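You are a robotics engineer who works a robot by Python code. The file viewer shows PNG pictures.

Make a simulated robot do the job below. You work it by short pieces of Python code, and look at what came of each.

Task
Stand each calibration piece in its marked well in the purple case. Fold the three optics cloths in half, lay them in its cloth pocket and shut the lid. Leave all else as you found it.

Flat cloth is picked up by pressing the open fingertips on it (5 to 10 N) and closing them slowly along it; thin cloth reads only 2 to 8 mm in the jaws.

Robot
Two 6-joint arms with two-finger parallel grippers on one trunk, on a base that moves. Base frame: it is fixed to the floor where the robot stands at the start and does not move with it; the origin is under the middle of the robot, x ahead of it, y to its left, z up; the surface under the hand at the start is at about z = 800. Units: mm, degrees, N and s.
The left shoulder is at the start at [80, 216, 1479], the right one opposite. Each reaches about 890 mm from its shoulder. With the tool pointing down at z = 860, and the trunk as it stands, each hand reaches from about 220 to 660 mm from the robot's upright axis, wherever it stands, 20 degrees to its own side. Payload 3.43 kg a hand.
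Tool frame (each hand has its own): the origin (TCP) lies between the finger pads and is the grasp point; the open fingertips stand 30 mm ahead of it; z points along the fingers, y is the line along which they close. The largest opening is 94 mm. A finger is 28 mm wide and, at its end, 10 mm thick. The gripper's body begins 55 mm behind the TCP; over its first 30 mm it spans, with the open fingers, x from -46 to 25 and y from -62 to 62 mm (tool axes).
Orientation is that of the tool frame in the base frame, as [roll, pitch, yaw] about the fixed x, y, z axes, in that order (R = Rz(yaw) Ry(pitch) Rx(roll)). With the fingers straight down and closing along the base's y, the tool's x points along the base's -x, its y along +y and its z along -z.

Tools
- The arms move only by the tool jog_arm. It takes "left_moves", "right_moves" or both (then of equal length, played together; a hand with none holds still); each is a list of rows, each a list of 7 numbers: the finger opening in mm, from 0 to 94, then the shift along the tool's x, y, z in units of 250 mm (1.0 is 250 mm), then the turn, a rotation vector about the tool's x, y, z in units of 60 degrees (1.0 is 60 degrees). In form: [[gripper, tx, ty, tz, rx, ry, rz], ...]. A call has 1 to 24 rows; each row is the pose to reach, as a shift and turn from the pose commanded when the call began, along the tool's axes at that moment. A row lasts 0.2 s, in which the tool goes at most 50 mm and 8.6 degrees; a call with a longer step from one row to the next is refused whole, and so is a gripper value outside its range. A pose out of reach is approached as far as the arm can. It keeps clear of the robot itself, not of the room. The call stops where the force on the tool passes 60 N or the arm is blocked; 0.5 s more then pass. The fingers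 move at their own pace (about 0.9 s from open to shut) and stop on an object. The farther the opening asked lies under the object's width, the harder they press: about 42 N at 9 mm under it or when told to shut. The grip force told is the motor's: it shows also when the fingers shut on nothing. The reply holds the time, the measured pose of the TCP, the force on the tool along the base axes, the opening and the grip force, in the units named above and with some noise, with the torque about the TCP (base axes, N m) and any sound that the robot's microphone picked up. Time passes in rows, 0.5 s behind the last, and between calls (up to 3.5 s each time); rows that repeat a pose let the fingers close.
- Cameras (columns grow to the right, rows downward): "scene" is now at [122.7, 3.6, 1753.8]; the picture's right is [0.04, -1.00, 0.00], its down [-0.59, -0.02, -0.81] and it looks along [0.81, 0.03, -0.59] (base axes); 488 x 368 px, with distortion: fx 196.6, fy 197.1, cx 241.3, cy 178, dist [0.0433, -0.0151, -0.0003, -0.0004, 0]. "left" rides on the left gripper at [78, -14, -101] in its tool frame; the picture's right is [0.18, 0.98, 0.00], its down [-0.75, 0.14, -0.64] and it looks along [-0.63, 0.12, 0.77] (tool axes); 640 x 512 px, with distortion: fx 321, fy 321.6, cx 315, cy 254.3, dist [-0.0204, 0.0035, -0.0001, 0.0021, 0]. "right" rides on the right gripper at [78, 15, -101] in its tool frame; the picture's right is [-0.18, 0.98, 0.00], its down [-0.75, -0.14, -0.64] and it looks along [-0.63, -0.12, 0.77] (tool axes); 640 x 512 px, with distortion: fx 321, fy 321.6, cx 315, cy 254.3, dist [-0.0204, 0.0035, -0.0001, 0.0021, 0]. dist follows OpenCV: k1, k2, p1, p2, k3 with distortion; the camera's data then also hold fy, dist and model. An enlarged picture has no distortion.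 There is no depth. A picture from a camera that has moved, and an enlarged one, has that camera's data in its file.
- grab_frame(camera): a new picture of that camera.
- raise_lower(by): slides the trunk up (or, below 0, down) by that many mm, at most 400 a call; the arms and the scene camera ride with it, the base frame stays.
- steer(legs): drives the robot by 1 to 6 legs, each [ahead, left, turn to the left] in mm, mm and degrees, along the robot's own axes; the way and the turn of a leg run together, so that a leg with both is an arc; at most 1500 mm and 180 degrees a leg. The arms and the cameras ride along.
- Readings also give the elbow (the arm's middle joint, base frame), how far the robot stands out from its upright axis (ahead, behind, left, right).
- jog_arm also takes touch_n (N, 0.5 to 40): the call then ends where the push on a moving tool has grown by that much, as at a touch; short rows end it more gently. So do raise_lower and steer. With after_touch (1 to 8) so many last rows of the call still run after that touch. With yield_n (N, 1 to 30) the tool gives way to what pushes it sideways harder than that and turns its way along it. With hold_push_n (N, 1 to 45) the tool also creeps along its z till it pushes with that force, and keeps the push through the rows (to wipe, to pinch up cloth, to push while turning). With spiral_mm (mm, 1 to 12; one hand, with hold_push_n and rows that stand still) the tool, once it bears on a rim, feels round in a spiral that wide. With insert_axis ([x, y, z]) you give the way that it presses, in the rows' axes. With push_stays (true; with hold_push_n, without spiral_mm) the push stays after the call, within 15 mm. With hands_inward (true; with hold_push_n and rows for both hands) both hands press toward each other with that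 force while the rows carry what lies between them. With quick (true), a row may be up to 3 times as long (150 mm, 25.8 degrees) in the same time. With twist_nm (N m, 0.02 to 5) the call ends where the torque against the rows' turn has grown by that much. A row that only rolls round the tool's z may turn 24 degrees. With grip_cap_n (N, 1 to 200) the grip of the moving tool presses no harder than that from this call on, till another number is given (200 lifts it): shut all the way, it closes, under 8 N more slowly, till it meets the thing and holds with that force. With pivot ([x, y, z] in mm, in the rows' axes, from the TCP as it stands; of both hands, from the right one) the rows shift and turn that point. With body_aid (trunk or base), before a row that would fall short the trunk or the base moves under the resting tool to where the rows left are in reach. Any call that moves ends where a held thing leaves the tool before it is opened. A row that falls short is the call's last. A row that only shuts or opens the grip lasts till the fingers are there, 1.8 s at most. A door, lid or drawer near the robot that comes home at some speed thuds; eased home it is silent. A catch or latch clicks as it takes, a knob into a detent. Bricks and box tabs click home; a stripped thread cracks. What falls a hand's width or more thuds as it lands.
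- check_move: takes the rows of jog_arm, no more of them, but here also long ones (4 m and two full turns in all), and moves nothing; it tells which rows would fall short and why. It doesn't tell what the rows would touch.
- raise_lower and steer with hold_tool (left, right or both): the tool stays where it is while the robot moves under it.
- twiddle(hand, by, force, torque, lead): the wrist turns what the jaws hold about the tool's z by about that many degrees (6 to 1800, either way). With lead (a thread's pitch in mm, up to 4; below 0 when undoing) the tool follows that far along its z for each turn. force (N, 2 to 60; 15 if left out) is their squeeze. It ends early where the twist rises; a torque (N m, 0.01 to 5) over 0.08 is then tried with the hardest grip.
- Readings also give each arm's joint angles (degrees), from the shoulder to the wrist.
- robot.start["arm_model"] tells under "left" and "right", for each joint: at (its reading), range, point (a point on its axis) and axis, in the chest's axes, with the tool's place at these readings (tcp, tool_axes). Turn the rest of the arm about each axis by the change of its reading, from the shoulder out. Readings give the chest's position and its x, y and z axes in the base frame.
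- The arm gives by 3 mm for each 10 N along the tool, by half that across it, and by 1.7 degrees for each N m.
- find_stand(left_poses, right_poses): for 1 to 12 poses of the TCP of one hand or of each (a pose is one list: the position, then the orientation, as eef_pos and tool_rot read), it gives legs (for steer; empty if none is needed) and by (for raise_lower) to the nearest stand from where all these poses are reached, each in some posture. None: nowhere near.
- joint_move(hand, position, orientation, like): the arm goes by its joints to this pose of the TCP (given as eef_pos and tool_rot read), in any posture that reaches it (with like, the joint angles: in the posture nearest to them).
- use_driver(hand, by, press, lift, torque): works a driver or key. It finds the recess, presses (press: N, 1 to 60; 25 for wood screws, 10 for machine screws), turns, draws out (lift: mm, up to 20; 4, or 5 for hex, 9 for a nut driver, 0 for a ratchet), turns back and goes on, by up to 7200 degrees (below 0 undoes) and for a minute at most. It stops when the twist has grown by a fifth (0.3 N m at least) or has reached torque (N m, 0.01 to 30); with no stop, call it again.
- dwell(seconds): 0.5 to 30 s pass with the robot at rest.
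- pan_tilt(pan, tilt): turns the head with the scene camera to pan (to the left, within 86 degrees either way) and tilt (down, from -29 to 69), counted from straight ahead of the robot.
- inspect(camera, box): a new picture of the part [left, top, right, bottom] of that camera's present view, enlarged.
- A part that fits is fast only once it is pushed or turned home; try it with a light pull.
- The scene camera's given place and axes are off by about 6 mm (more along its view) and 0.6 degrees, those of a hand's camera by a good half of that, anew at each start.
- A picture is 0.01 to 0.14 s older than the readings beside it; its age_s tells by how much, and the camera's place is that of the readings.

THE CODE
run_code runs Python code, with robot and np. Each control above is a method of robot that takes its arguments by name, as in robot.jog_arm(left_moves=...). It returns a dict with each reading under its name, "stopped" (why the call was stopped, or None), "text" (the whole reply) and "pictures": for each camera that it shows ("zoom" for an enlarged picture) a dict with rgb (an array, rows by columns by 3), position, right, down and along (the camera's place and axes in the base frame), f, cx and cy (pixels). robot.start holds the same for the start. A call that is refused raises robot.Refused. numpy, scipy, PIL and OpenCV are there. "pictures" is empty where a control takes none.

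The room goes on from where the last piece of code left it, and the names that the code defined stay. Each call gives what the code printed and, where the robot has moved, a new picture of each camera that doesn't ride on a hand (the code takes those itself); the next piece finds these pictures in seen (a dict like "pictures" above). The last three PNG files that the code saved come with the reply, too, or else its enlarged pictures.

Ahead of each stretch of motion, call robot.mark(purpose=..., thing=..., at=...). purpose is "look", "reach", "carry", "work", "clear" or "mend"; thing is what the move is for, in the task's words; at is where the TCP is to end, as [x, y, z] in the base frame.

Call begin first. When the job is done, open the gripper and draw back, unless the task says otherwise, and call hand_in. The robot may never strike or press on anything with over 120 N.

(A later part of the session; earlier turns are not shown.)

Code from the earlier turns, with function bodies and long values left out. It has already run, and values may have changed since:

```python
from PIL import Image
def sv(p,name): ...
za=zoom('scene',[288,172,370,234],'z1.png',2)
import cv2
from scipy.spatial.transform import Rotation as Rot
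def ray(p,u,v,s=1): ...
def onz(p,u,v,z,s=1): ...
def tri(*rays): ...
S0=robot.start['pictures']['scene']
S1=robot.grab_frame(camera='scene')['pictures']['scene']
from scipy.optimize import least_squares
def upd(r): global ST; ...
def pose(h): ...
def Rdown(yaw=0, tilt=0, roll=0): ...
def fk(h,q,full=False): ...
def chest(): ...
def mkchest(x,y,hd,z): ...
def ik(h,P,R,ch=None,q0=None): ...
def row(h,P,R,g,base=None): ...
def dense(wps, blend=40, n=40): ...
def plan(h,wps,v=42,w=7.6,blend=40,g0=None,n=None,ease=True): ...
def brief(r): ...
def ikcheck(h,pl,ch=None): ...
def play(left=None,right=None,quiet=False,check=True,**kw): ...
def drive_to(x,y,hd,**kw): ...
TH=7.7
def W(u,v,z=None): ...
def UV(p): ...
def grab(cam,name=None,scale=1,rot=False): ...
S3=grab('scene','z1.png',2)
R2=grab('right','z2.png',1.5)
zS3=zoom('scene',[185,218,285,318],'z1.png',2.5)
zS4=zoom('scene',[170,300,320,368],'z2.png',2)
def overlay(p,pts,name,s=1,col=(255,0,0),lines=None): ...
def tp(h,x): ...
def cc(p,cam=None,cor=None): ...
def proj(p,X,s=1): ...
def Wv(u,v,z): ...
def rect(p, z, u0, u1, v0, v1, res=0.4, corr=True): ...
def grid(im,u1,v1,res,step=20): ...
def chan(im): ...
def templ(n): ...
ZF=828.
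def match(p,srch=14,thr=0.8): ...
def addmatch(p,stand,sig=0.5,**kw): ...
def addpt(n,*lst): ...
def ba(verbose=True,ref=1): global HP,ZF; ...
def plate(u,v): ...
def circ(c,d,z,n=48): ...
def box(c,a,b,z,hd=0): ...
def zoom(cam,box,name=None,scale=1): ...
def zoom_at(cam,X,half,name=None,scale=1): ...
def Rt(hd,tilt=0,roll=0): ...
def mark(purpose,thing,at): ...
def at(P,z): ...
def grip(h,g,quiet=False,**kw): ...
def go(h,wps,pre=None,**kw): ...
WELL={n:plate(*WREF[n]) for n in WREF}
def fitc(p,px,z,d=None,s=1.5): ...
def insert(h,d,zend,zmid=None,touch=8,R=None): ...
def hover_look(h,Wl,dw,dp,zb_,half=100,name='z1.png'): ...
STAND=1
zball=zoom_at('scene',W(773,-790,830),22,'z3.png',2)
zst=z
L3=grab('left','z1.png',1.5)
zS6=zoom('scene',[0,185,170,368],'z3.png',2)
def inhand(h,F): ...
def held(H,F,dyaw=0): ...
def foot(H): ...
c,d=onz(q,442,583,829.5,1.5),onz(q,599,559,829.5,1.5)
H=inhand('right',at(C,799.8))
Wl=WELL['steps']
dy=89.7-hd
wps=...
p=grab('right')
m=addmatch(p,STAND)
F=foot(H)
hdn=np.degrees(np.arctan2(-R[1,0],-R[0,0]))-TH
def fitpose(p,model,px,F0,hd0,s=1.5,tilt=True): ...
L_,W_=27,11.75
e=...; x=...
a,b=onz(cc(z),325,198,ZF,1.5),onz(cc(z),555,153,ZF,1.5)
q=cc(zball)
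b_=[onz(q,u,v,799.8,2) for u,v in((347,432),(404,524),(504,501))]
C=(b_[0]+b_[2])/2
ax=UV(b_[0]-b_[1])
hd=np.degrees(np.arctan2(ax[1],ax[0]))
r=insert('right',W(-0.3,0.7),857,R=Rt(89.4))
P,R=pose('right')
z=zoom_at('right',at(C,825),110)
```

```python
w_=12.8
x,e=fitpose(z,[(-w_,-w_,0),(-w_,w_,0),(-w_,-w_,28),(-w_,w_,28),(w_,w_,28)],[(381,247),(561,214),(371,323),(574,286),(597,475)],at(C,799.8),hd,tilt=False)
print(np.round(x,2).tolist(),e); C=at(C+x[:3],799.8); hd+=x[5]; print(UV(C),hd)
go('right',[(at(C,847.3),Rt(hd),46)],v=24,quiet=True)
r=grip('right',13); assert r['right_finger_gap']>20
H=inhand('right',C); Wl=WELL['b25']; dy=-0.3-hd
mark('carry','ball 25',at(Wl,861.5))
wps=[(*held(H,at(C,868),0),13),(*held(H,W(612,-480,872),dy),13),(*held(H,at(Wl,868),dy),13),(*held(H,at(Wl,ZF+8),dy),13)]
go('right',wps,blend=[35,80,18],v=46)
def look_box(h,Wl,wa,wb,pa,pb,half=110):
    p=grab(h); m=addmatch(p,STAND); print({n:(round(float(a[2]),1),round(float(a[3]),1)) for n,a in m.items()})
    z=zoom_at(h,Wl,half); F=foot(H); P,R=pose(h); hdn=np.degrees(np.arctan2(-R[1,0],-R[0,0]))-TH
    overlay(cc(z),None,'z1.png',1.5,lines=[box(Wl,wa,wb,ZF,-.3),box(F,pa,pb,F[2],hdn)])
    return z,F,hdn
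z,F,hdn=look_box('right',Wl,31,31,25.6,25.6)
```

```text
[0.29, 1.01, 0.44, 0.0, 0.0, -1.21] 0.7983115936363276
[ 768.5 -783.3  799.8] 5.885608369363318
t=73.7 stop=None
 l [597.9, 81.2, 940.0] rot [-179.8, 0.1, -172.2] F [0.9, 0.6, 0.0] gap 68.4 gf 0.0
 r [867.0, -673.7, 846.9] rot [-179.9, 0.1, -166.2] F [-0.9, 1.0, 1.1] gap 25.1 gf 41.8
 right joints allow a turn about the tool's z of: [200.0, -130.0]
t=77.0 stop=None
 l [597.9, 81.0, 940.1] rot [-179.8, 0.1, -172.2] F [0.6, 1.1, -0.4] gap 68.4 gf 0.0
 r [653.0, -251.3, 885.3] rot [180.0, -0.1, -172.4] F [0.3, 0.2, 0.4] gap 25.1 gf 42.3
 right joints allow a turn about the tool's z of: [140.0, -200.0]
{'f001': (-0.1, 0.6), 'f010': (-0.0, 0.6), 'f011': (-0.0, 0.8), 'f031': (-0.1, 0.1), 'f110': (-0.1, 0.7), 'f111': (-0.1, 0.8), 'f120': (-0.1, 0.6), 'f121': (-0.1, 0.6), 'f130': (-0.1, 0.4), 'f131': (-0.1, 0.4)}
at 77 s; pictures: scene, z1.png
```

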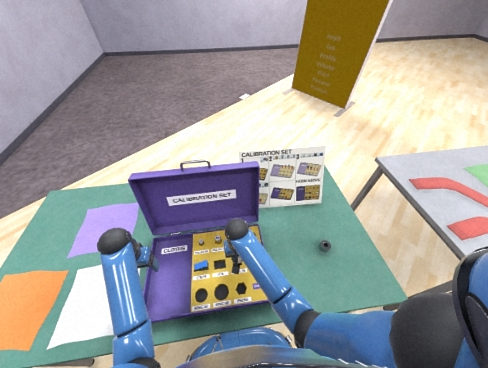

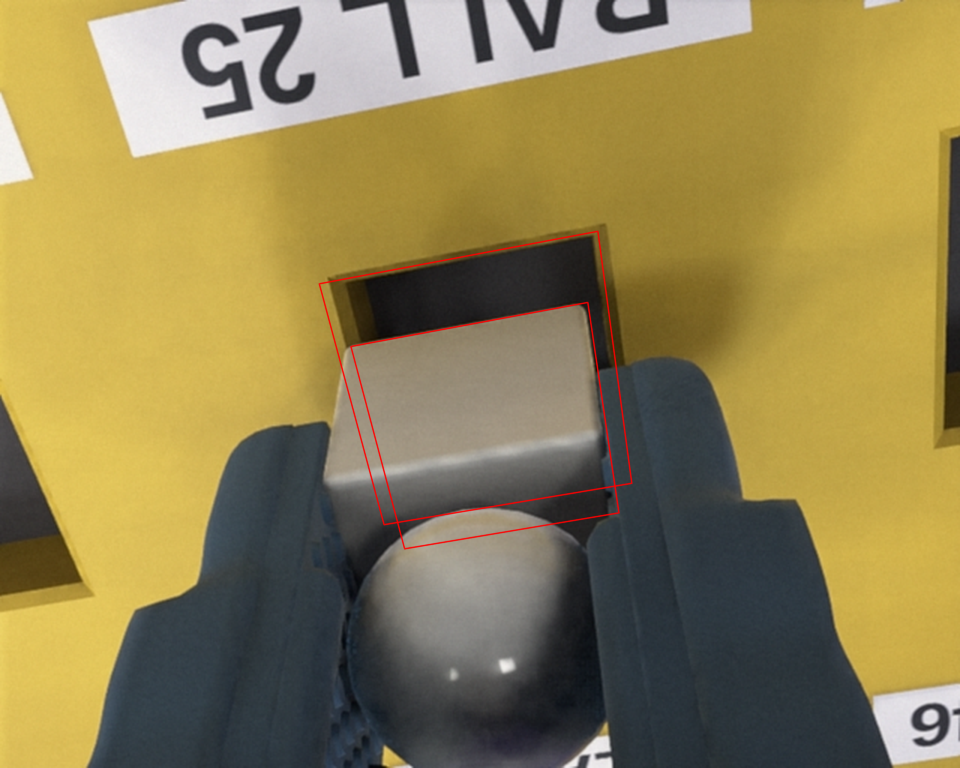

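```python
def edge_off(z,wpx,ppx,F,inset):
    q=cc(z); a,b=[onz(q,u,v,ZF,1.5) for u,v in wpx]; c,d=[onz(q,u,v,F[2],1.5) for u,v in ppx]
    e=(b-a)[:2]; wl=np.linalg.norm(e); e/=wl; g=(d-c)[:2]; pl_=np.linalg.norm(g); g/=pl_
    n=np.array([e[1],-e[0]]); n*=np.sign(n@(F-(c+d)/2)[:2])
    off=((a+b)/2-(c+d)/2)[:2]+n*(inset if inset else (wl-pl_)/2); ang=np.degrees(np.arcsin(g[0]*e[1]-g[1]*e[0]))
    print('well %.1f piece %.1f off'%(wl,pl_),UV(off),'turn %.1f'%ang); return off,ang
off,ang=edge_off(z,[(328,277),(605,224)],[(346,349),(586,304)],F,None)
r=insert('right',off*0.85,857)
assert r['right_eef_pos'][2]<864
P,R=pose('right')
mark('clear','ball 25',W(605,-540,940))
grip('right',35,quiet=True)
go('right',[(at(P,940),R,35),(W(605,-540,940),Rt(0),66)],blend=35,v=44)
zs=zoom('scene',[185,218,285,318],'z3.png',2)
print('leg',UV(onz(cc(zS6),420,712,0,2)))
for n,(u,v) in dict(b1=(570,185),b2=(680,228),c1=(0,432),c2=(585,150),paper=(488,192),g1=(752,318)).items(): print(n,UV(onz(cc(S3),u,v,0 if n!='g1' else 750,2)))
for zb_ in (100,200,300,400): print(zb_,[UV(onz(cc(zS4),u,v,zb_,2))-[205,-300,0] for u,v in((110,660),(790,550),(580,462))])
mark('look','floor round the table',W(605,-540,940))
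r=upd(robot.pan_tilt(pan=62,tilt=42)); print(r['stands out'])
S4=grab('scene','z1.png',2)
```

```text
well 30.7 piece 26.0 off [-2.4  0.9] turn -0.2
t=79.1 stop=stopped in row 7 (right hand): the force on the tool changed by as much as was asked; the commanded pose now lies on the row's line, as far along as the tool got
 l [598.1, 81.3, 939.8] rot [-179.8, 0.0, -172.2] F [-0.3, 0.8, -0.5] gap 68.4 gf 0.1
 r [651.3, -250.1, 861.0] rot [180.0, -0.1, -172.4] F [1.5, 1.7, 2.0] gap 25.1 gf 42.0
 right joints allow a turn about the tool's z of: [140.0, -200.0] | stopped in row 7 (right hand): the force on the tool changed by as much as was asked; the commanded pose now lies on the row's line, as far along as the tool got
t=81.9 stop=None
 l [597.8, 81.4, 939.9] rot [-179.8, 0.1, -172.2] F [0.6, 1.0, -0.6] gap 68.4 gf 0.0
 r [670.0, -454.6, 940.7] rot [-180.0, 0.1, -172.6] F [1.7, 0.8, 0.5] gap 64.6 gf 0.1
 right joints allow a turn about the tool's z of: [170.0, -160.0]
leg [450.  604.2   0. ]
b1 [ 3837.2 -1629.9     0. ]
b2 [ 2956.1 -2269.9     0. ]
c1 [1672.8 1834.3    0. ]
c2 [ 4602.7 -2019.6     0. ]
paper [3820.8 -853.2    0. ]
g1 [ 1181.3 -1351.8   750. ]
100 [array([170.5, 308.1, 100. ]), array([ 157.9, -319.9,  100. ]), array([ 251.3, -138.7,  100. ])]
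200 [array([166.6, 287.7, 200. ]), array([ 154.7, -300.2,  200. ]), array([ 242.2, -130.6,  200. ])]
300 [array([162.6, 267.3, 300. ]), array([ 151.6, -280.5,  300. ]), array([ 233. , -122.5,  300. ])]
400 [array([158.6, 246.8, 400. ]), array([ 148.4, -260.8,  400. ]), array([ 223.9, -114.4,  400. ])]
[450.0, 390.0, 350.0, 320.0]
at 84 s; pictures: scene, z3.png, z1.png
```

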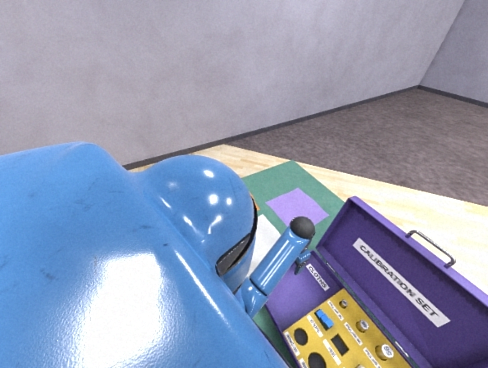

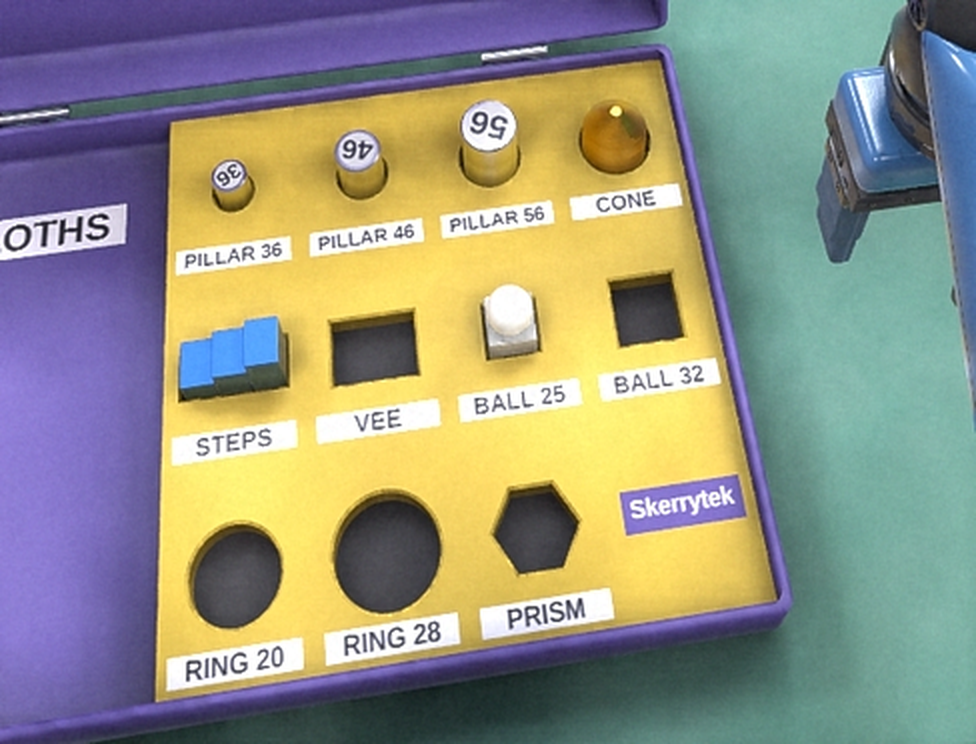

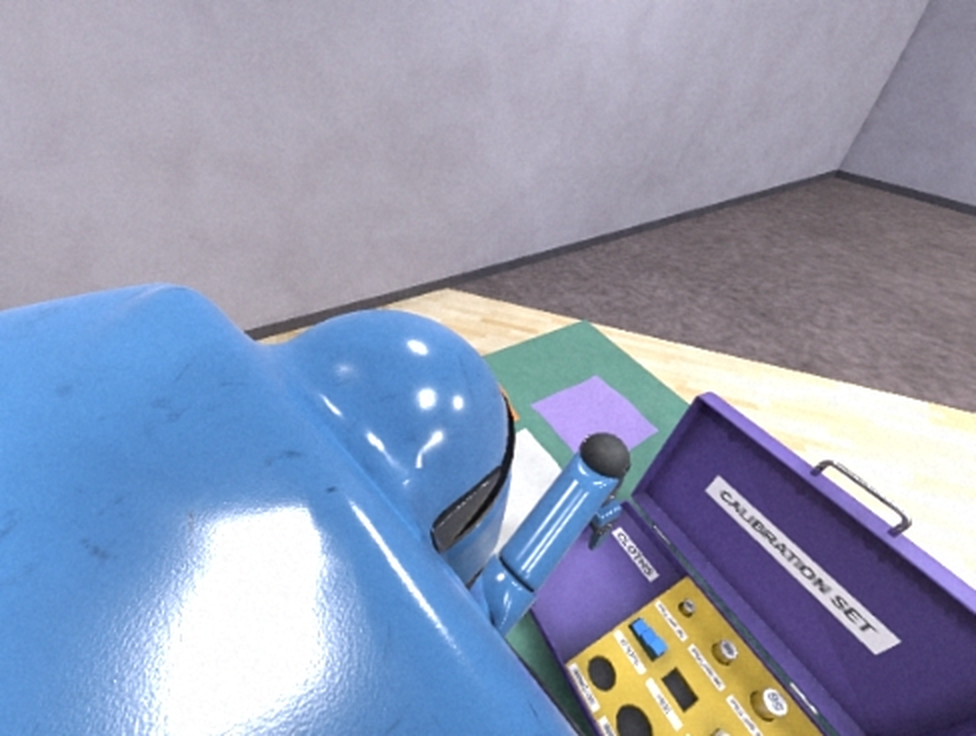

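```python
def floor(p):
    res=8; u1,v1=3000,2800
    im=rect(p,0,-1000,u1,-1600,v1,res)
    q=cc(p); us=np.arange(u1,-1000,-res); vs=np.arange(v1,-1600,-res); Vv,Uu=np.meshgrid(vs,us)
    d=Wv(Uu,Vv,0)-q['position']; cosv=(d@q['along'])/np.linalg.norm(d,axis=2); im[cosv<0.52]=0
    im=grid(im,u1,v1,res,500)
    f=lambda u,v:(int((v1-v)/res),int((u1-u)/res))
    cv2.rectangle(im,f(395,630),f(1152,-950),(255,0,0),1)
    pth=[f(205,-300),f(60,450)]+[f(773-713*np.cos(a),450+713*np.sin(a)) for a in np.linspace(0,np.pi,20)]+[f(1450,-150)]
    cv2.polylines(im,[np.array(pth,np.int32)],False,(0,0,255),2)
    return im
Image.fromarray(np.vstack([np.hstack([floor(S0),floor(S1)]),np.hstack([floor(S3),floor(S4)])])).save('z1.png')
```

```text
at 84 s; pictures: z1.png
```

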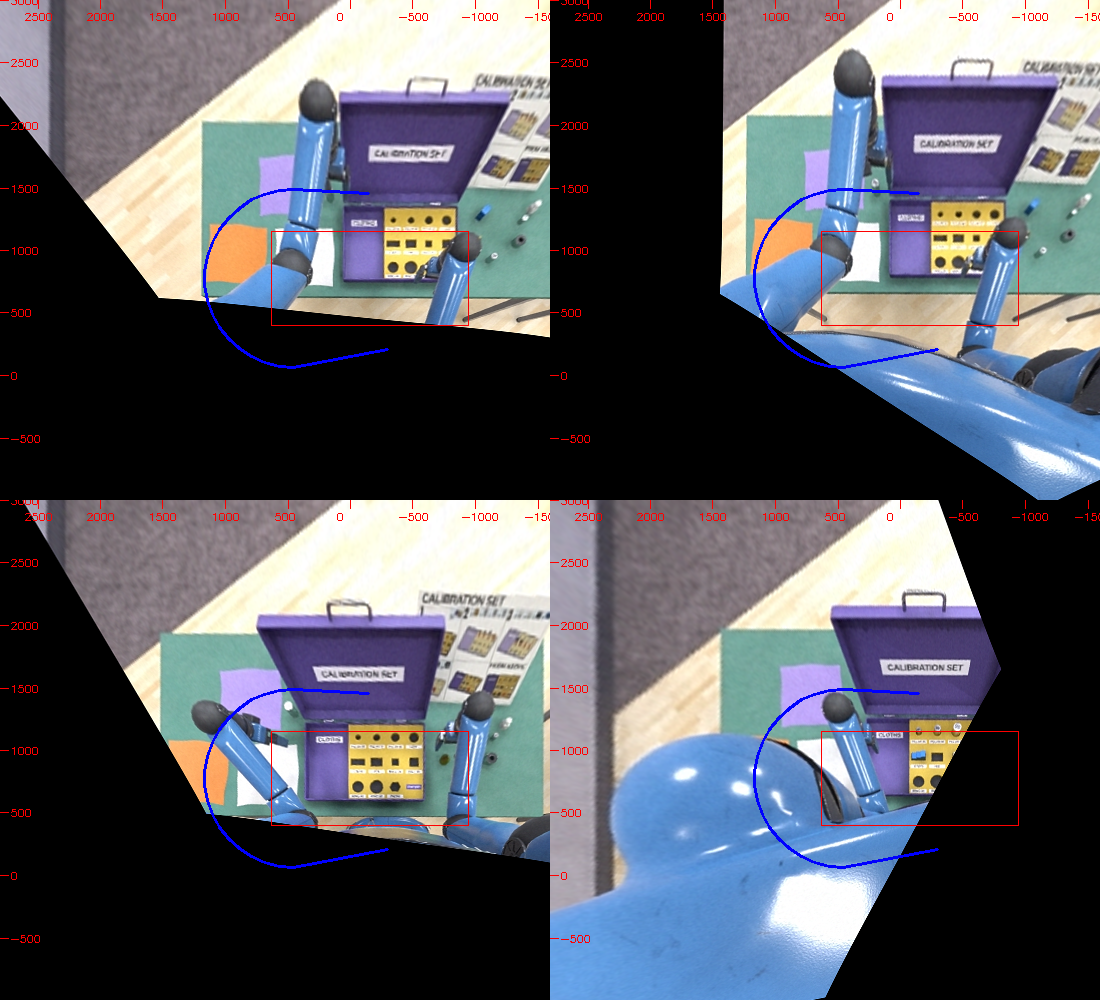

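```python
print('card BR',UV(onz(cc(zball),390,130,800,2)))
for n,a,b in (('TR',(892,73),(650,293)),('TL',(54,103),(479,304))):
    X,e=tri(ray(cc(za),*a,2),ray(cc(S3),*b,2)); print(n,UV(X),e)
def leg(p0,h0,p1,h1):
    th=np.radians(h1-h0); c,s=np.cos(np.radians(h0)),np.sin(np.radians(h0)); d=np.array([[c,s],[-s,c]])@(np.array(p1,float)-np.array(p0,float))
    V=np.eye(2) if abs(th)<1e-4 else np.array([[np.sin(th),-(1-np.cos(th))],[1-np.cos(th),np.sin(th)]])/th
    a=np.linalg.solve(V,d); return [float(a[0]),float(a[1]),float(h1-h0)]
def where():
    c,C=chest(); p=UV(c-C[:,2]*c[2]); return p[:2],np.degrees(np.arctan2(C[1,0],C[0,0]))-TH
def route(pts):
    p,h=where(); legs=[]
    for u,v,hh in pts:
        hh=h+(hh-h+180)%360-180; legs.append(leg(p,h,(u,v),hh)); p,h=(u,v),hh
    r=upd(robot.steer(legs=legs)); brief(r); print(where()); return r
def orb(a,R=730): return (773-R*np.cos(np.radians(a)),450+R*np.sin(np.radians(a)),-a)
mark('reach','vee and ball 32 behind the lid',W(1020,-150,850))
r=upd(robot.pan_tilt(pan=22,tilt=50))
route([orb(0)])
S5=grab('scene','z1.png',2)
```

```text
card BR [ 857.5 -814.5  800. ]
TR [ 983.9 -799.2 1080. ] [0.1, 0.1]
TL [1033.  -402.2 1056.8] [0.3, 0.3]
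t=90.5 stop=None
 l [337.5, 805.2, 940.2] rot [-179.8, 0.1, -172.4] F [1.1, 1.6, -1.1] gap 68.4 gf 0.1
 r [407.4, 269.1, 940.3] rot [180.0, 0.1, -172.9] F [0.5, -0.8, -1.0] gap 64.6 gf 0.0
(array([ 40.7, 452.1]), np.float64(-0.13791814724942597))
at 90 s; pictures: scene, z1.png
```

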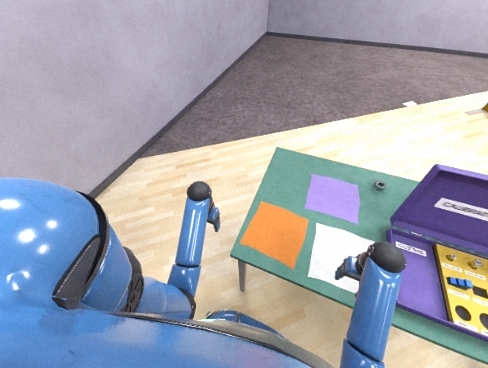

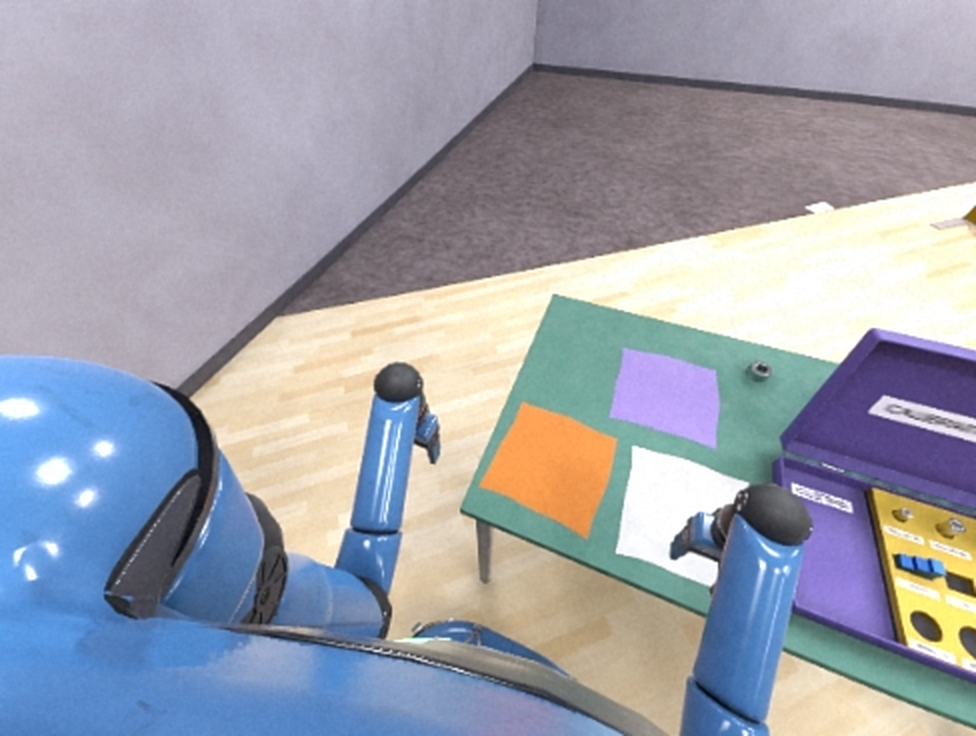

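```python
zcl5=zoom('scene',[230,160,390,300])
route([orb(90),orb(180),(1480,30,-180)])
r=upd(robot.pan_tilt(pan=12,tilt=52))
S6=grab('scene','z1.png',2); L4=grab('left','z2.png',1.5); R4=grab('right','z3.png',1.5)
```

```text
t=106.2 stop=None
 l [1079.1, -136.3, 939.6] rot [-179.7, 0.1, 7.5] F [-1.8, -1.2, -0.1] gap 68.4 gf 0.0
 r [1009.6, 399.8, 940.8] rot [-179.9, 0.1, 7.1] F [0.3, -0.6, 0.6] gap 64.6 gf 0.1
 cut short: leg 1, 2
(array([1453. ,   22.7]), np.float64(-180.19547164627713))
at 107 s; pictures: scene, z1.png, z2.png, z3.png
```

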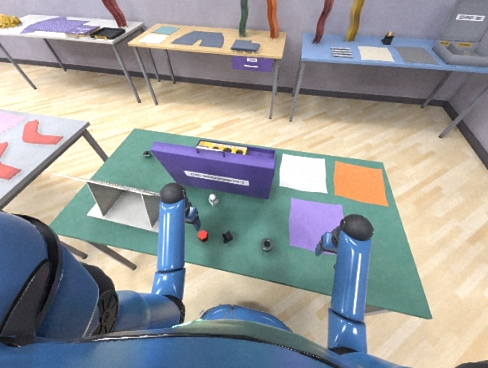

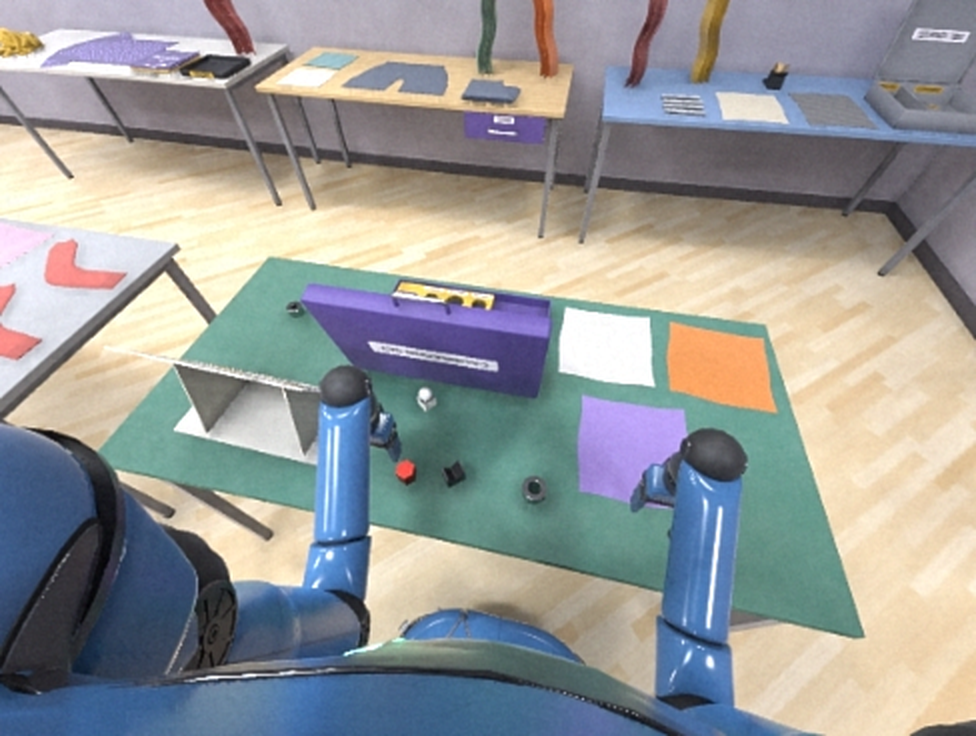

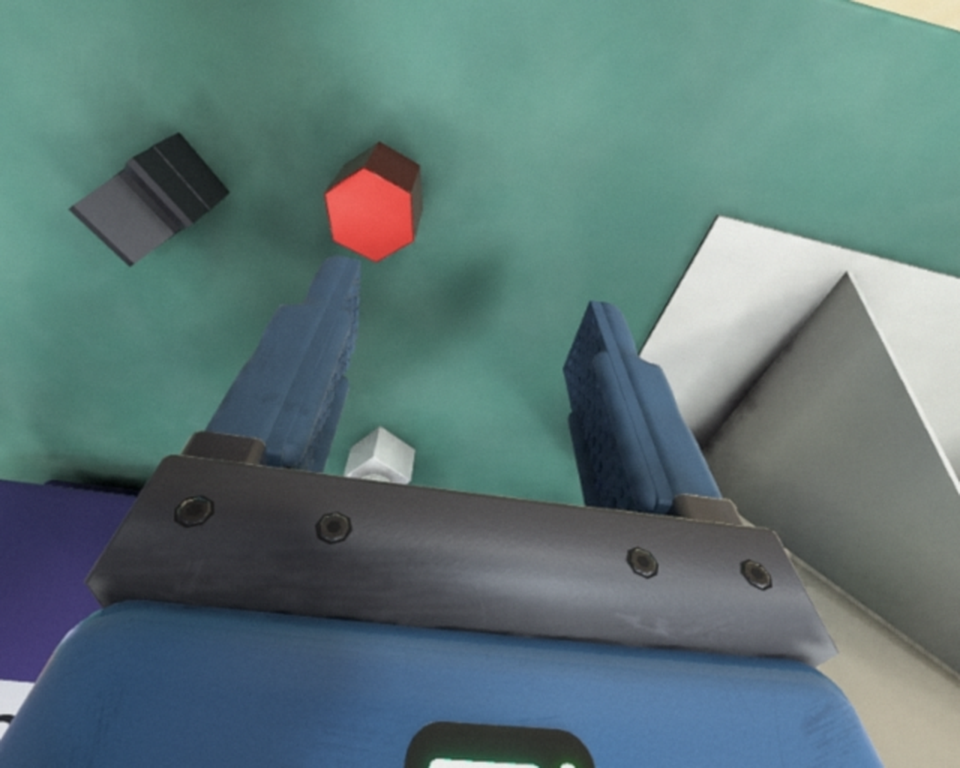

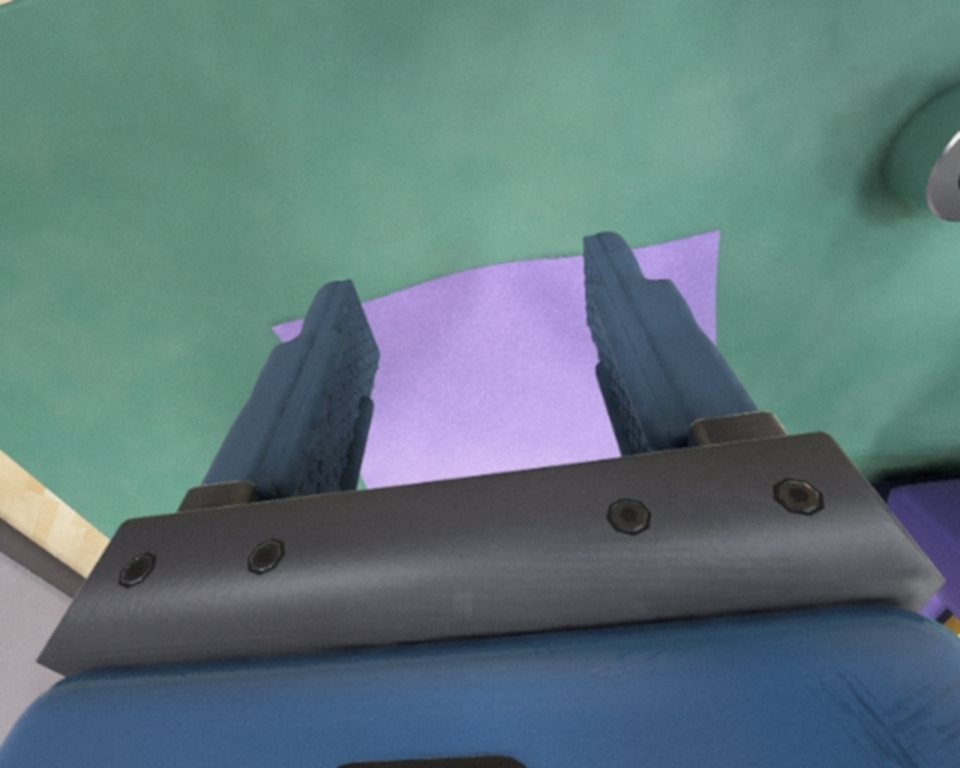

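```python
STAND=2
zb1=zoom('scene',[185,180,285,256],'z1.png',2.5)
zb2=zoom('left',[35,70,185,190],'z2.png',1.5)
zb3=zoom('left',[215,270,295,334],'z3.png',1.5)
zb4=zoom('left',[200,85,320,181]); zb5=zoom('scene',[140,125,290,215])
```

```text
at 107 s; pictures: z1.png, z2.png, z3.png
```

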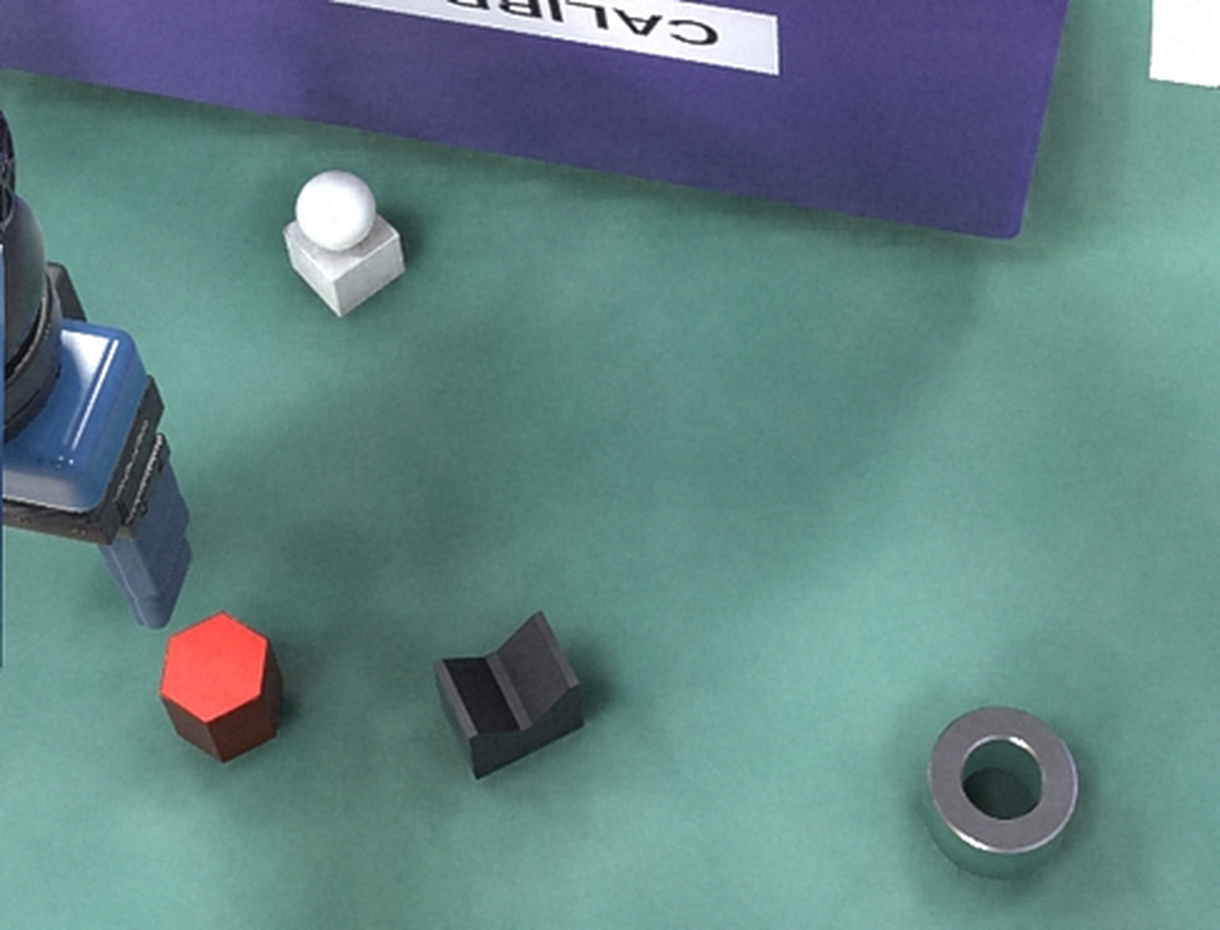

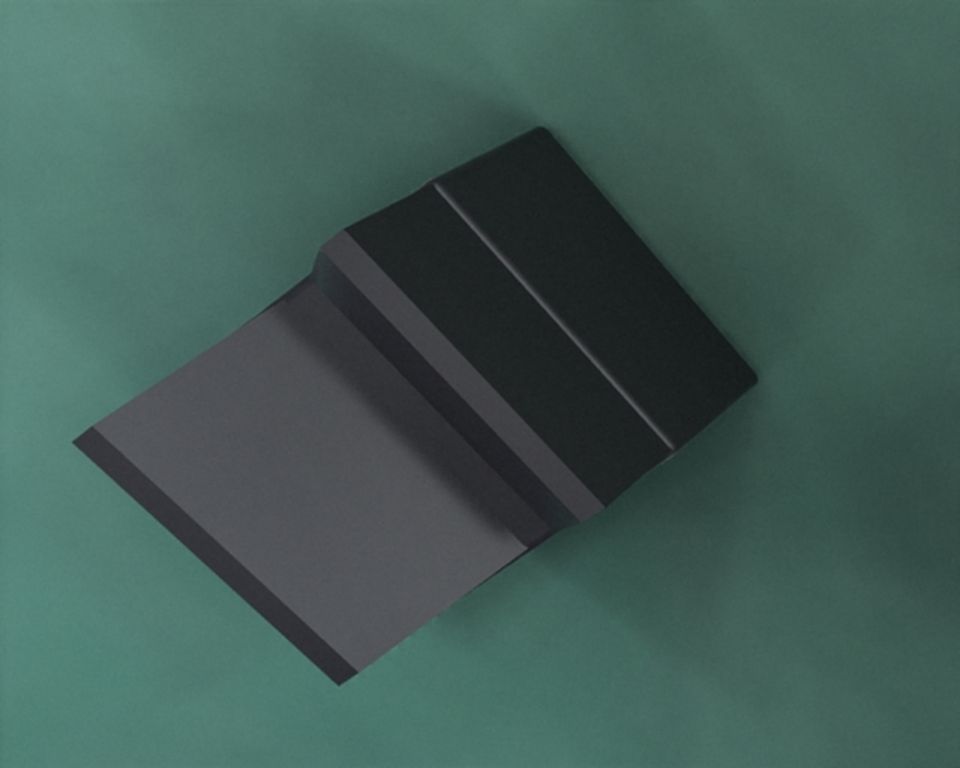

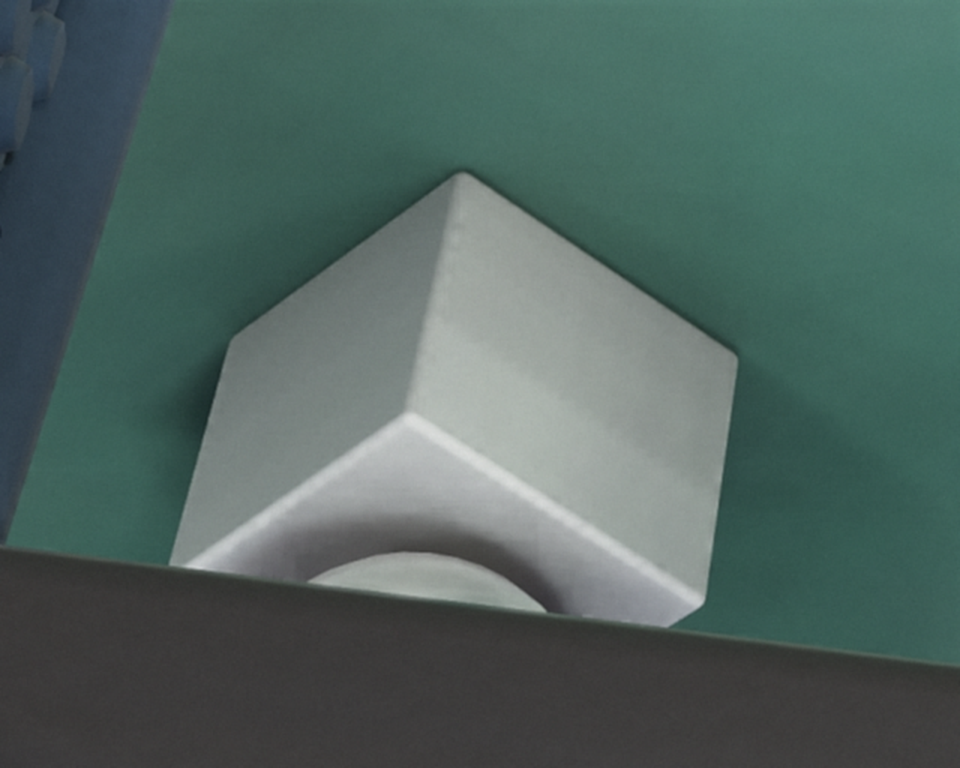

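```python
ZT=799.8
q=cc(zb3); bb=[onz(q,u,v,ZT,1.5) for u,v in((231,339),(461,170),(739,356))]; print('ball hand',[UV(a) for a in bb],np.linalg.norm(bb[0]-bb[1]),np.linalg.norm(bb[2]-bb[1]))
for zt in(826,828,830): print(zt,UV(onz(q,408,413,zt,1.5)))
q=cc(zb1); print('ball scene',[UV(onz(q,u,v,ZT,2.5)) for u,v in((406,269),(341,317),(291,264))])
print('vee scene',[UV(onz(q,u,v,ZT,2.5)) for u,v in((477,778),(584,724))])
print('prism scene',[UV(onz(q,u,v,ZT,2.5)) for u,v in((224,763),(277,735))])
print('ring',UV(onz(q,1003,779,830,2.5)), 'lid bottom corner',UV(onz(q,1020,238,833,2.5)))
q=cc(zb2); print('vee hand',[UV(onz(q,u,v,ZT,1.5)) for u,v in((542,125),(760,379))])
for zt in(836,840,844): print(zt,[UV(onz(q,u,v,zt,1.5)) for u,v in((345,229),(606,507),(339,686),(72,441))])
q=cc(L4)
for zt in(835,840): print(zt,[UV(onz(q,u,v,zt,1.5)) for u,v in((363,167),(411,193),(414,240),(375,261),(333,238),(326,195))])
print([UV(onz(q,u,v,ZT,1.5)) for u,v in((379,142),(421,166))])
print('card base corner',UV(onz(q,719,216,ZT,1.5)))
Image.fromarray(zb5['rgb']).resize((976,744),Image.LANCZOS).save('z1.png')
```

```text
ball hand [array([ 853.1, -225.2,  799.8]), array([ 879.7, -244.9,  799.8]), array([ 860. , -271.9,  799.8])] 33.11933854370759 33.420091069971896
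826 [ 877.2 -244.7  826. ]
828 [ 879.6 -244.9  828. ]
830 [ 882.  -245.1  830. ]
ball scene [array([ 855.9, -220.6,  799.8]), array([ 883.4, -240.5,  799.8]), array([ 863.1, -268.4,  799.8])]
vee scene [array([1057.7, -136.8,  799.8]), array([1030.5, -103.5,  799.8])]
prism scene [array([1070.8, -228.4,  799.8]), array([1057. , -212.7,  799.8])]
ring [1031.5   48.   830. ] lid bottom corner [811.3  27.6 833. ]
vee hand [array([1054.5, -141.3,  799.8]), array([1030.2, -161.3,  799.8])]
836 [array([1053. , -139.4,  836. ]), array([1028.6, -159.3,  836. ]), array([1001.1, -125.4,  836. ]), array([1025.5, -105.6,  836. ])]
840 [array([1054.5, -142. ,  840. ]), array([1030.7, -161.4,  840. ]), array([1003.6, -128.2,  840. ]), array([1027.6, -108.8,  840. ])]
844 [array([1056.1, -144.5,  844. ]), array([1032.7, -163.5,  844. ]), array([1006.2, -131. ,  844. ]), array([1029.7, -112. ,  844. ])]
835 [array([1065.7, -231.9,  835. ]), array([1058.9, -252.3,  835. ]), array([1038.5, -255.8,  835. ]), array([1025.1, -239.2,  835. ]), array([1032.7, -220. ,  835. ]), array([1051.5, -217. ,  835. ])]
840 [array([1067.3, -232.8,  840. ]), array([1060.7, -252.6,  840. ]), array([1040.8, -256. ,  840. ]), array([1027.7, -239.8,  840. ]), array([1035.2, -221.1,  840. ]), array([1053.5, -218.2,  840. ])]
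[array([1066.7, -232.6,  799.8]), array([1059.8, -253. ,  799.8])]
card base corner [1064.1 -403.2  799.8]
at 107 s; pictures: z1.png
```

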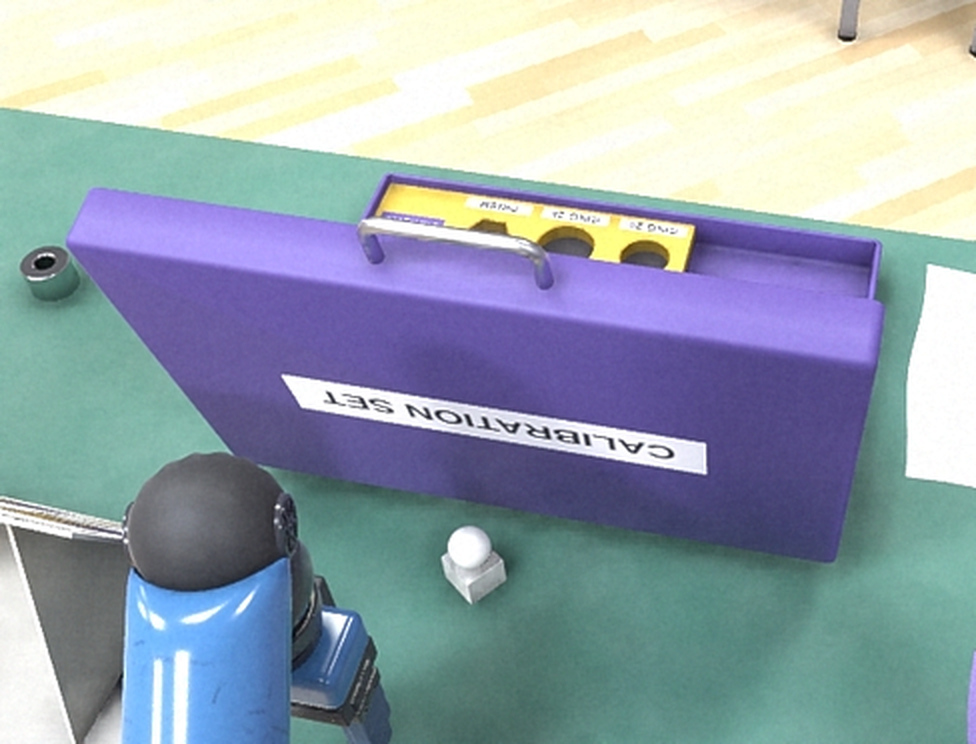

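```python
def tbox(h,x0,x1,y0,y1,z0,z1,PR=None):
    P,R=PR or pose(h); c=lambda z:[(x0,y0,z),(x1,y0,z),(x1,y1,z),(x0,y1,z),(x0,y0,z)]
    ls=[c(z0),c(z1)]+[[(x,y,z0),(x,y,z1)] for x in(x0,x1) for y in(y0,y1)]
    return [P+np.array(l,float)@R.T for l in ls]
za_=zoom_at('scene',tp('right',[0,0,-70]),38); overlay(cc(za_),None,'z1.png',2.2,lines=tbox('right',-46,25,-62,62,-55,-85))
overlay(cc(zS6),None,'z2.png',2.2,lines=tbox('left',-46,25,-62,62,-55,-85,L3['tcp']))
overlay(cc(zS3),None,'z3.png',2.2,lines=tbox('right',-46,25,-62,62,-55,-85,R2['tcp']))
P,R=L4['tcp']
for u,v in((165,457),(775,530),(88,580),(836,655)):
    o,d=ray(cc(L4),u,v,1.5); o=R.T@(o-P); d=R.T@d; print(o+d*(-55-o[2])/d[2], o+d*(25-o[0])/d[0])
```

```text
[ 21.9 -45.3 -55. ] [ 25.  -43.5 -57.4]
[ 22.5  48.9 -55. ] [ 25.   46.3 -56.9]
[-19.1 -68.3 -55. ] [ 25.  -43.3 -74.6]
[-21.1  93.  -55. ] [ 25.   45.5 -75.1]
at 107 s; pictures: z1.png, z2.png, z3.png
```

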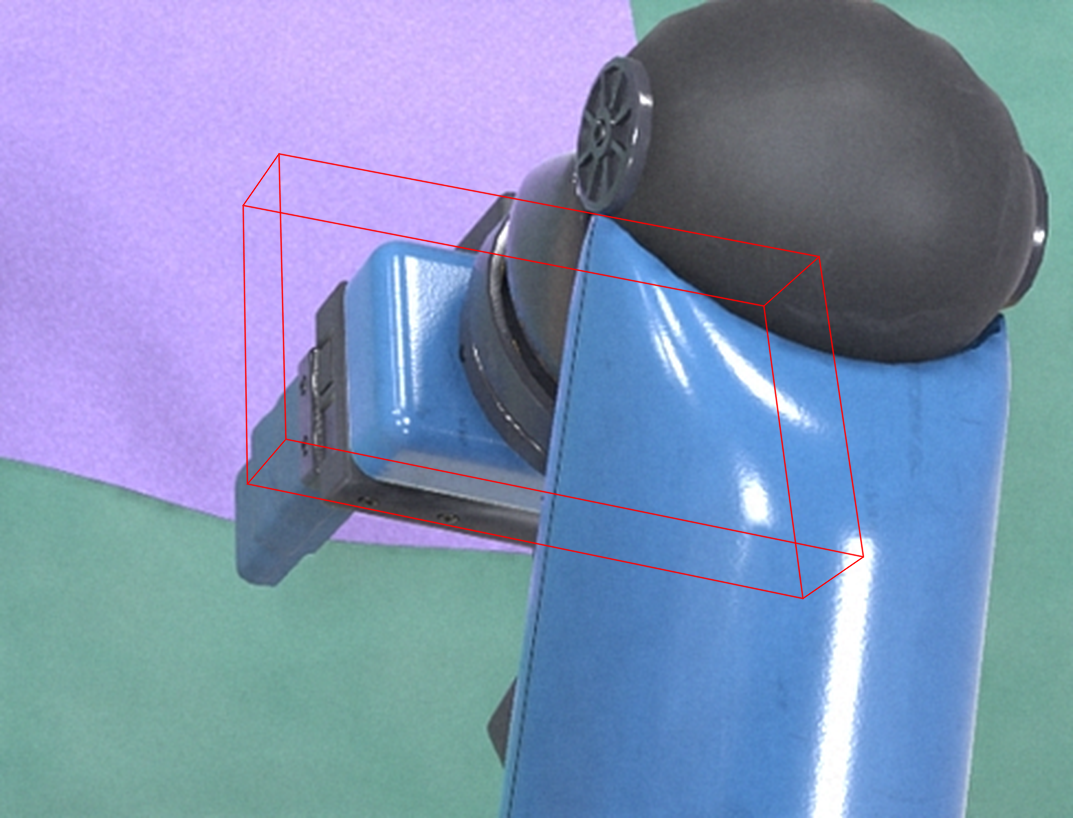

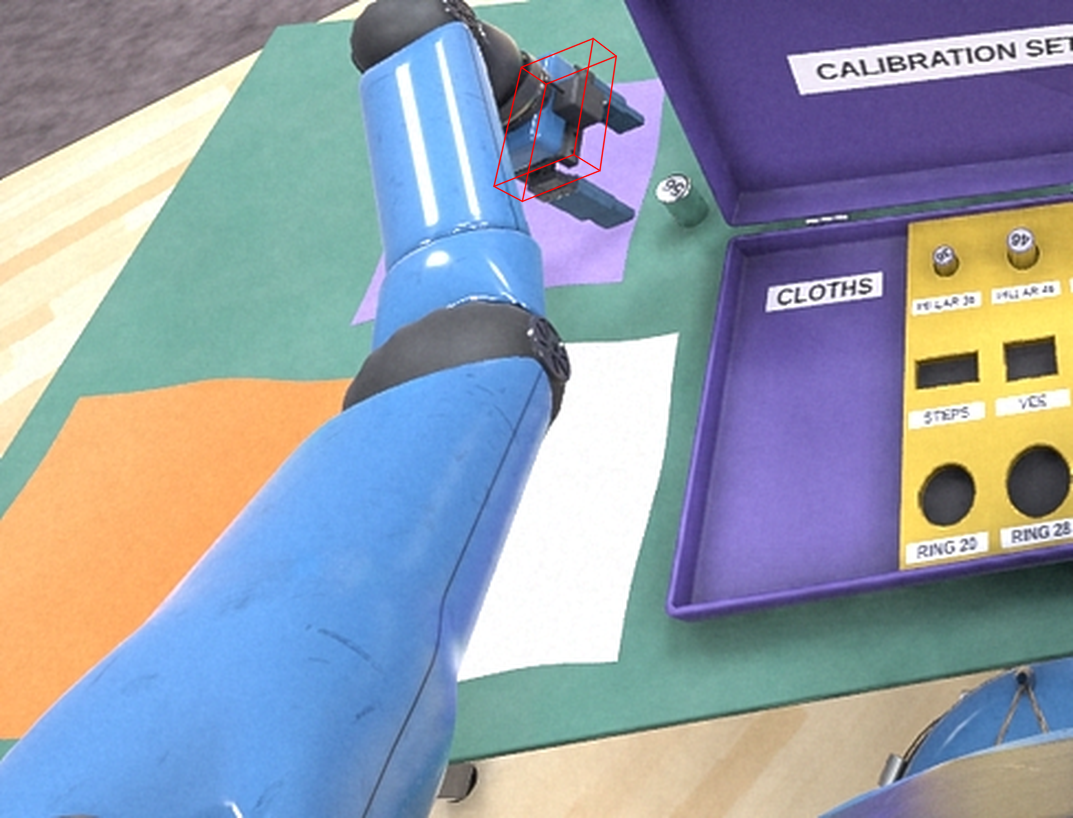

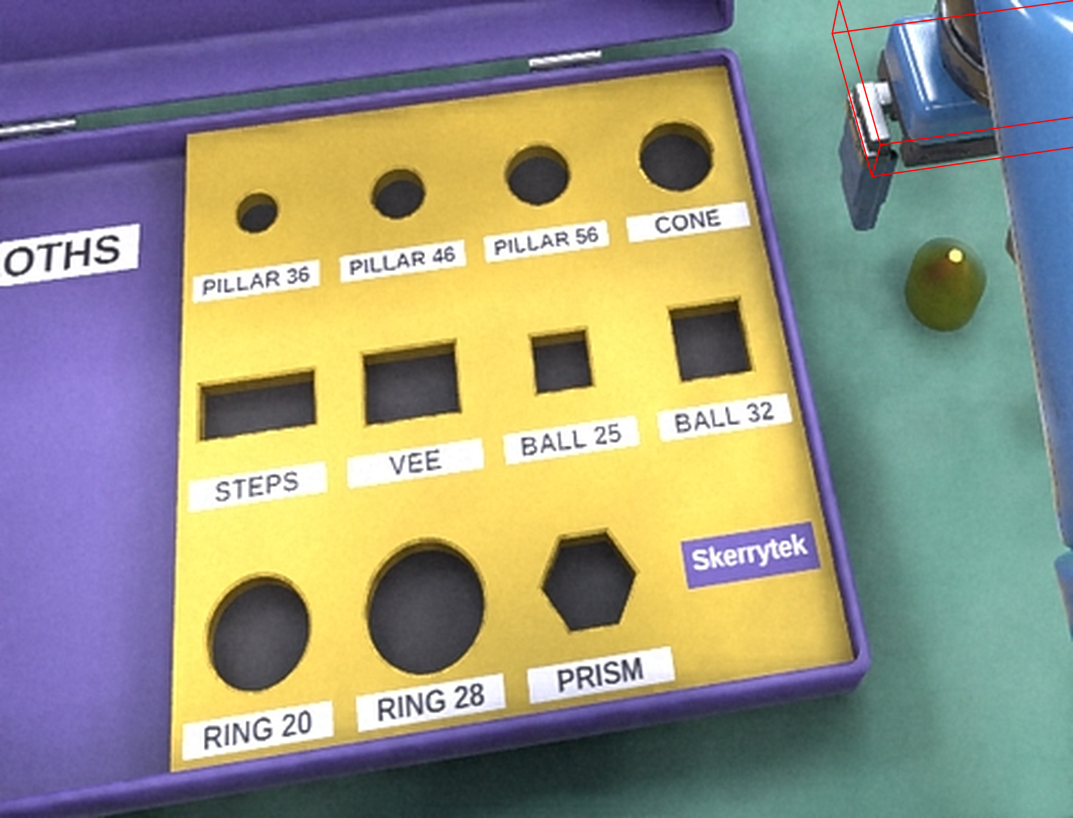

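```python
X,e=tri(ray(cc(za),892,73,2),ray(cc(S3),650,293,2),ray(cc(S6),107,349,2)); print('card TR',UV(X),e)
def corner_pose(C,hd,tilt,zc,back=2.0):
    # lowest fingertip corner at height zc, 'back' mm to the camera side of the piece's axis
    R=Rt(hd,tilt); f=W(np.cos(np.radians(hd)),np.sin(np.radians(hd)),0)
    return at(C,zc)-back*f-R@np.array([14,0,30.]),R
CB=W(856.5,-248.5,ZT); CV=W(1029,-135.1,ZT)
PB,RB=corner_pose(CB,143.7,39,817.2,4)
def lidgap(P,R,g):
    pts=[(x,y,z) for x in(-25,25) for y in(-46,46) for z in(-55,-110)]+[(-46,y,z) for y in(-22,22) for z in(-55,-110)]+[(-14,s*(g/2+10),30) for s in(1,-1)]+[(-14,s*(g/2+20),z) for s in(1,-1) for z in(8,-55)]
    X=np.array([UV(P+R@np.array(p,float)) for p in pts]); return (X[:,0]-(811+0.215*(X[:,2]-833))).min()
hv=PB+W(26,2,44)
print('TCP',UV(PB),'wrist',UV(PB-205*RB[:,2]),'gap',lidgap(PB,RB,52),lidgap(hv,RB,56))
pl=plan('left',[(hv+W(45,0,30),Rt(152,30),56),(hv,RB,56)],blend=30)
pr=plan('right',[(W(1032,-100,935),Rt(132),54),(at(CV,897),Rt(129.2),54)],blend=30)
print(len(pl),len(pr),ikcheck('left',pl),ikcheck('right',pr),ik('left',PB,RB),ik('right',at(CV,847),Rt(129.2)))
print('min lid gap',min(lidgap(*p) for p in pl),'wrist v',min(UV(p[0]-205*p[1][:,2])[1] for p in pl))
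```

```text
card TR [1008.3 -818.3 1058.6] [4.0, 1.1, 3.1]
TCP [ 866.2 -255.6  849.3] wrist [ 970.1 -332.  1008.6] gap 9.482660464447122 24.838634106848986
9 12 ([], array([ 20.2,   7. ,   0. ,  89.5,  32.8, -75. , -58.9])) ([], array([-47.5,  25.4,   0. ,  72.2,   0. , -97.5,  98.1])) (array([ 19.3,  11.8,   0. ,  75.3,  34.3, -66.7, -63.5]), 4.18879227584687e-13) (array([-47.5,  26. ,   0. ,  62.2,   0. , -88.2,  98.1]), 1.4186361229987528e-13)
min lid gap 24.838634106848872 wrist v -329.97992542005017
at 107 s; pictures: none, as the robot has not moved
```

```python
mark('reach','ball 32 and vee',PB)
pl=plan('left',[(hv+W(45,0,30),Rt(152,30),56),(hv,RB,56)],blend=30,n=len(pr))
play(left=pl,right=pr)
zl=zoom_at('left',at(CB,820),110); zr=zoom_at('right',at(CV,820),120)
overlay(cc(zl),None,'z1.png',1.5,lines=[box(CB,33.2,33.2,ZT,143.7),box(CB,33.2,33.2,828,143.7)])
overlay(cc(zr),None,'z2.png',1.5,lines=[box(CV,43,31,ZT,129.2),box(CV,43,31,840,129.2)])
zs=zoom('scene',[120,140,290,268],'z3.png',2)
```

```text
t=110.2 stop=None
 l [918.5, -131.5, 893.7] rot [180.0, 39.2, -28.4] F [-0.1, 0.4, 0.8] gap 55.5 gf 0.0
 r [1037.8, 3.5, 897.2] rot [179.9, 0.0, -43.2] F [0.3, 0.4, 1.3] gap 54.3 gf 0.0
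 left joints allow a turn about the tool's z of: [110.0, -230.0] | right joints allow a turn about the tool's z of: [70.0, -270.0]
at 110 s; pictures: scene, z1.png, z2.png, z3.png
```

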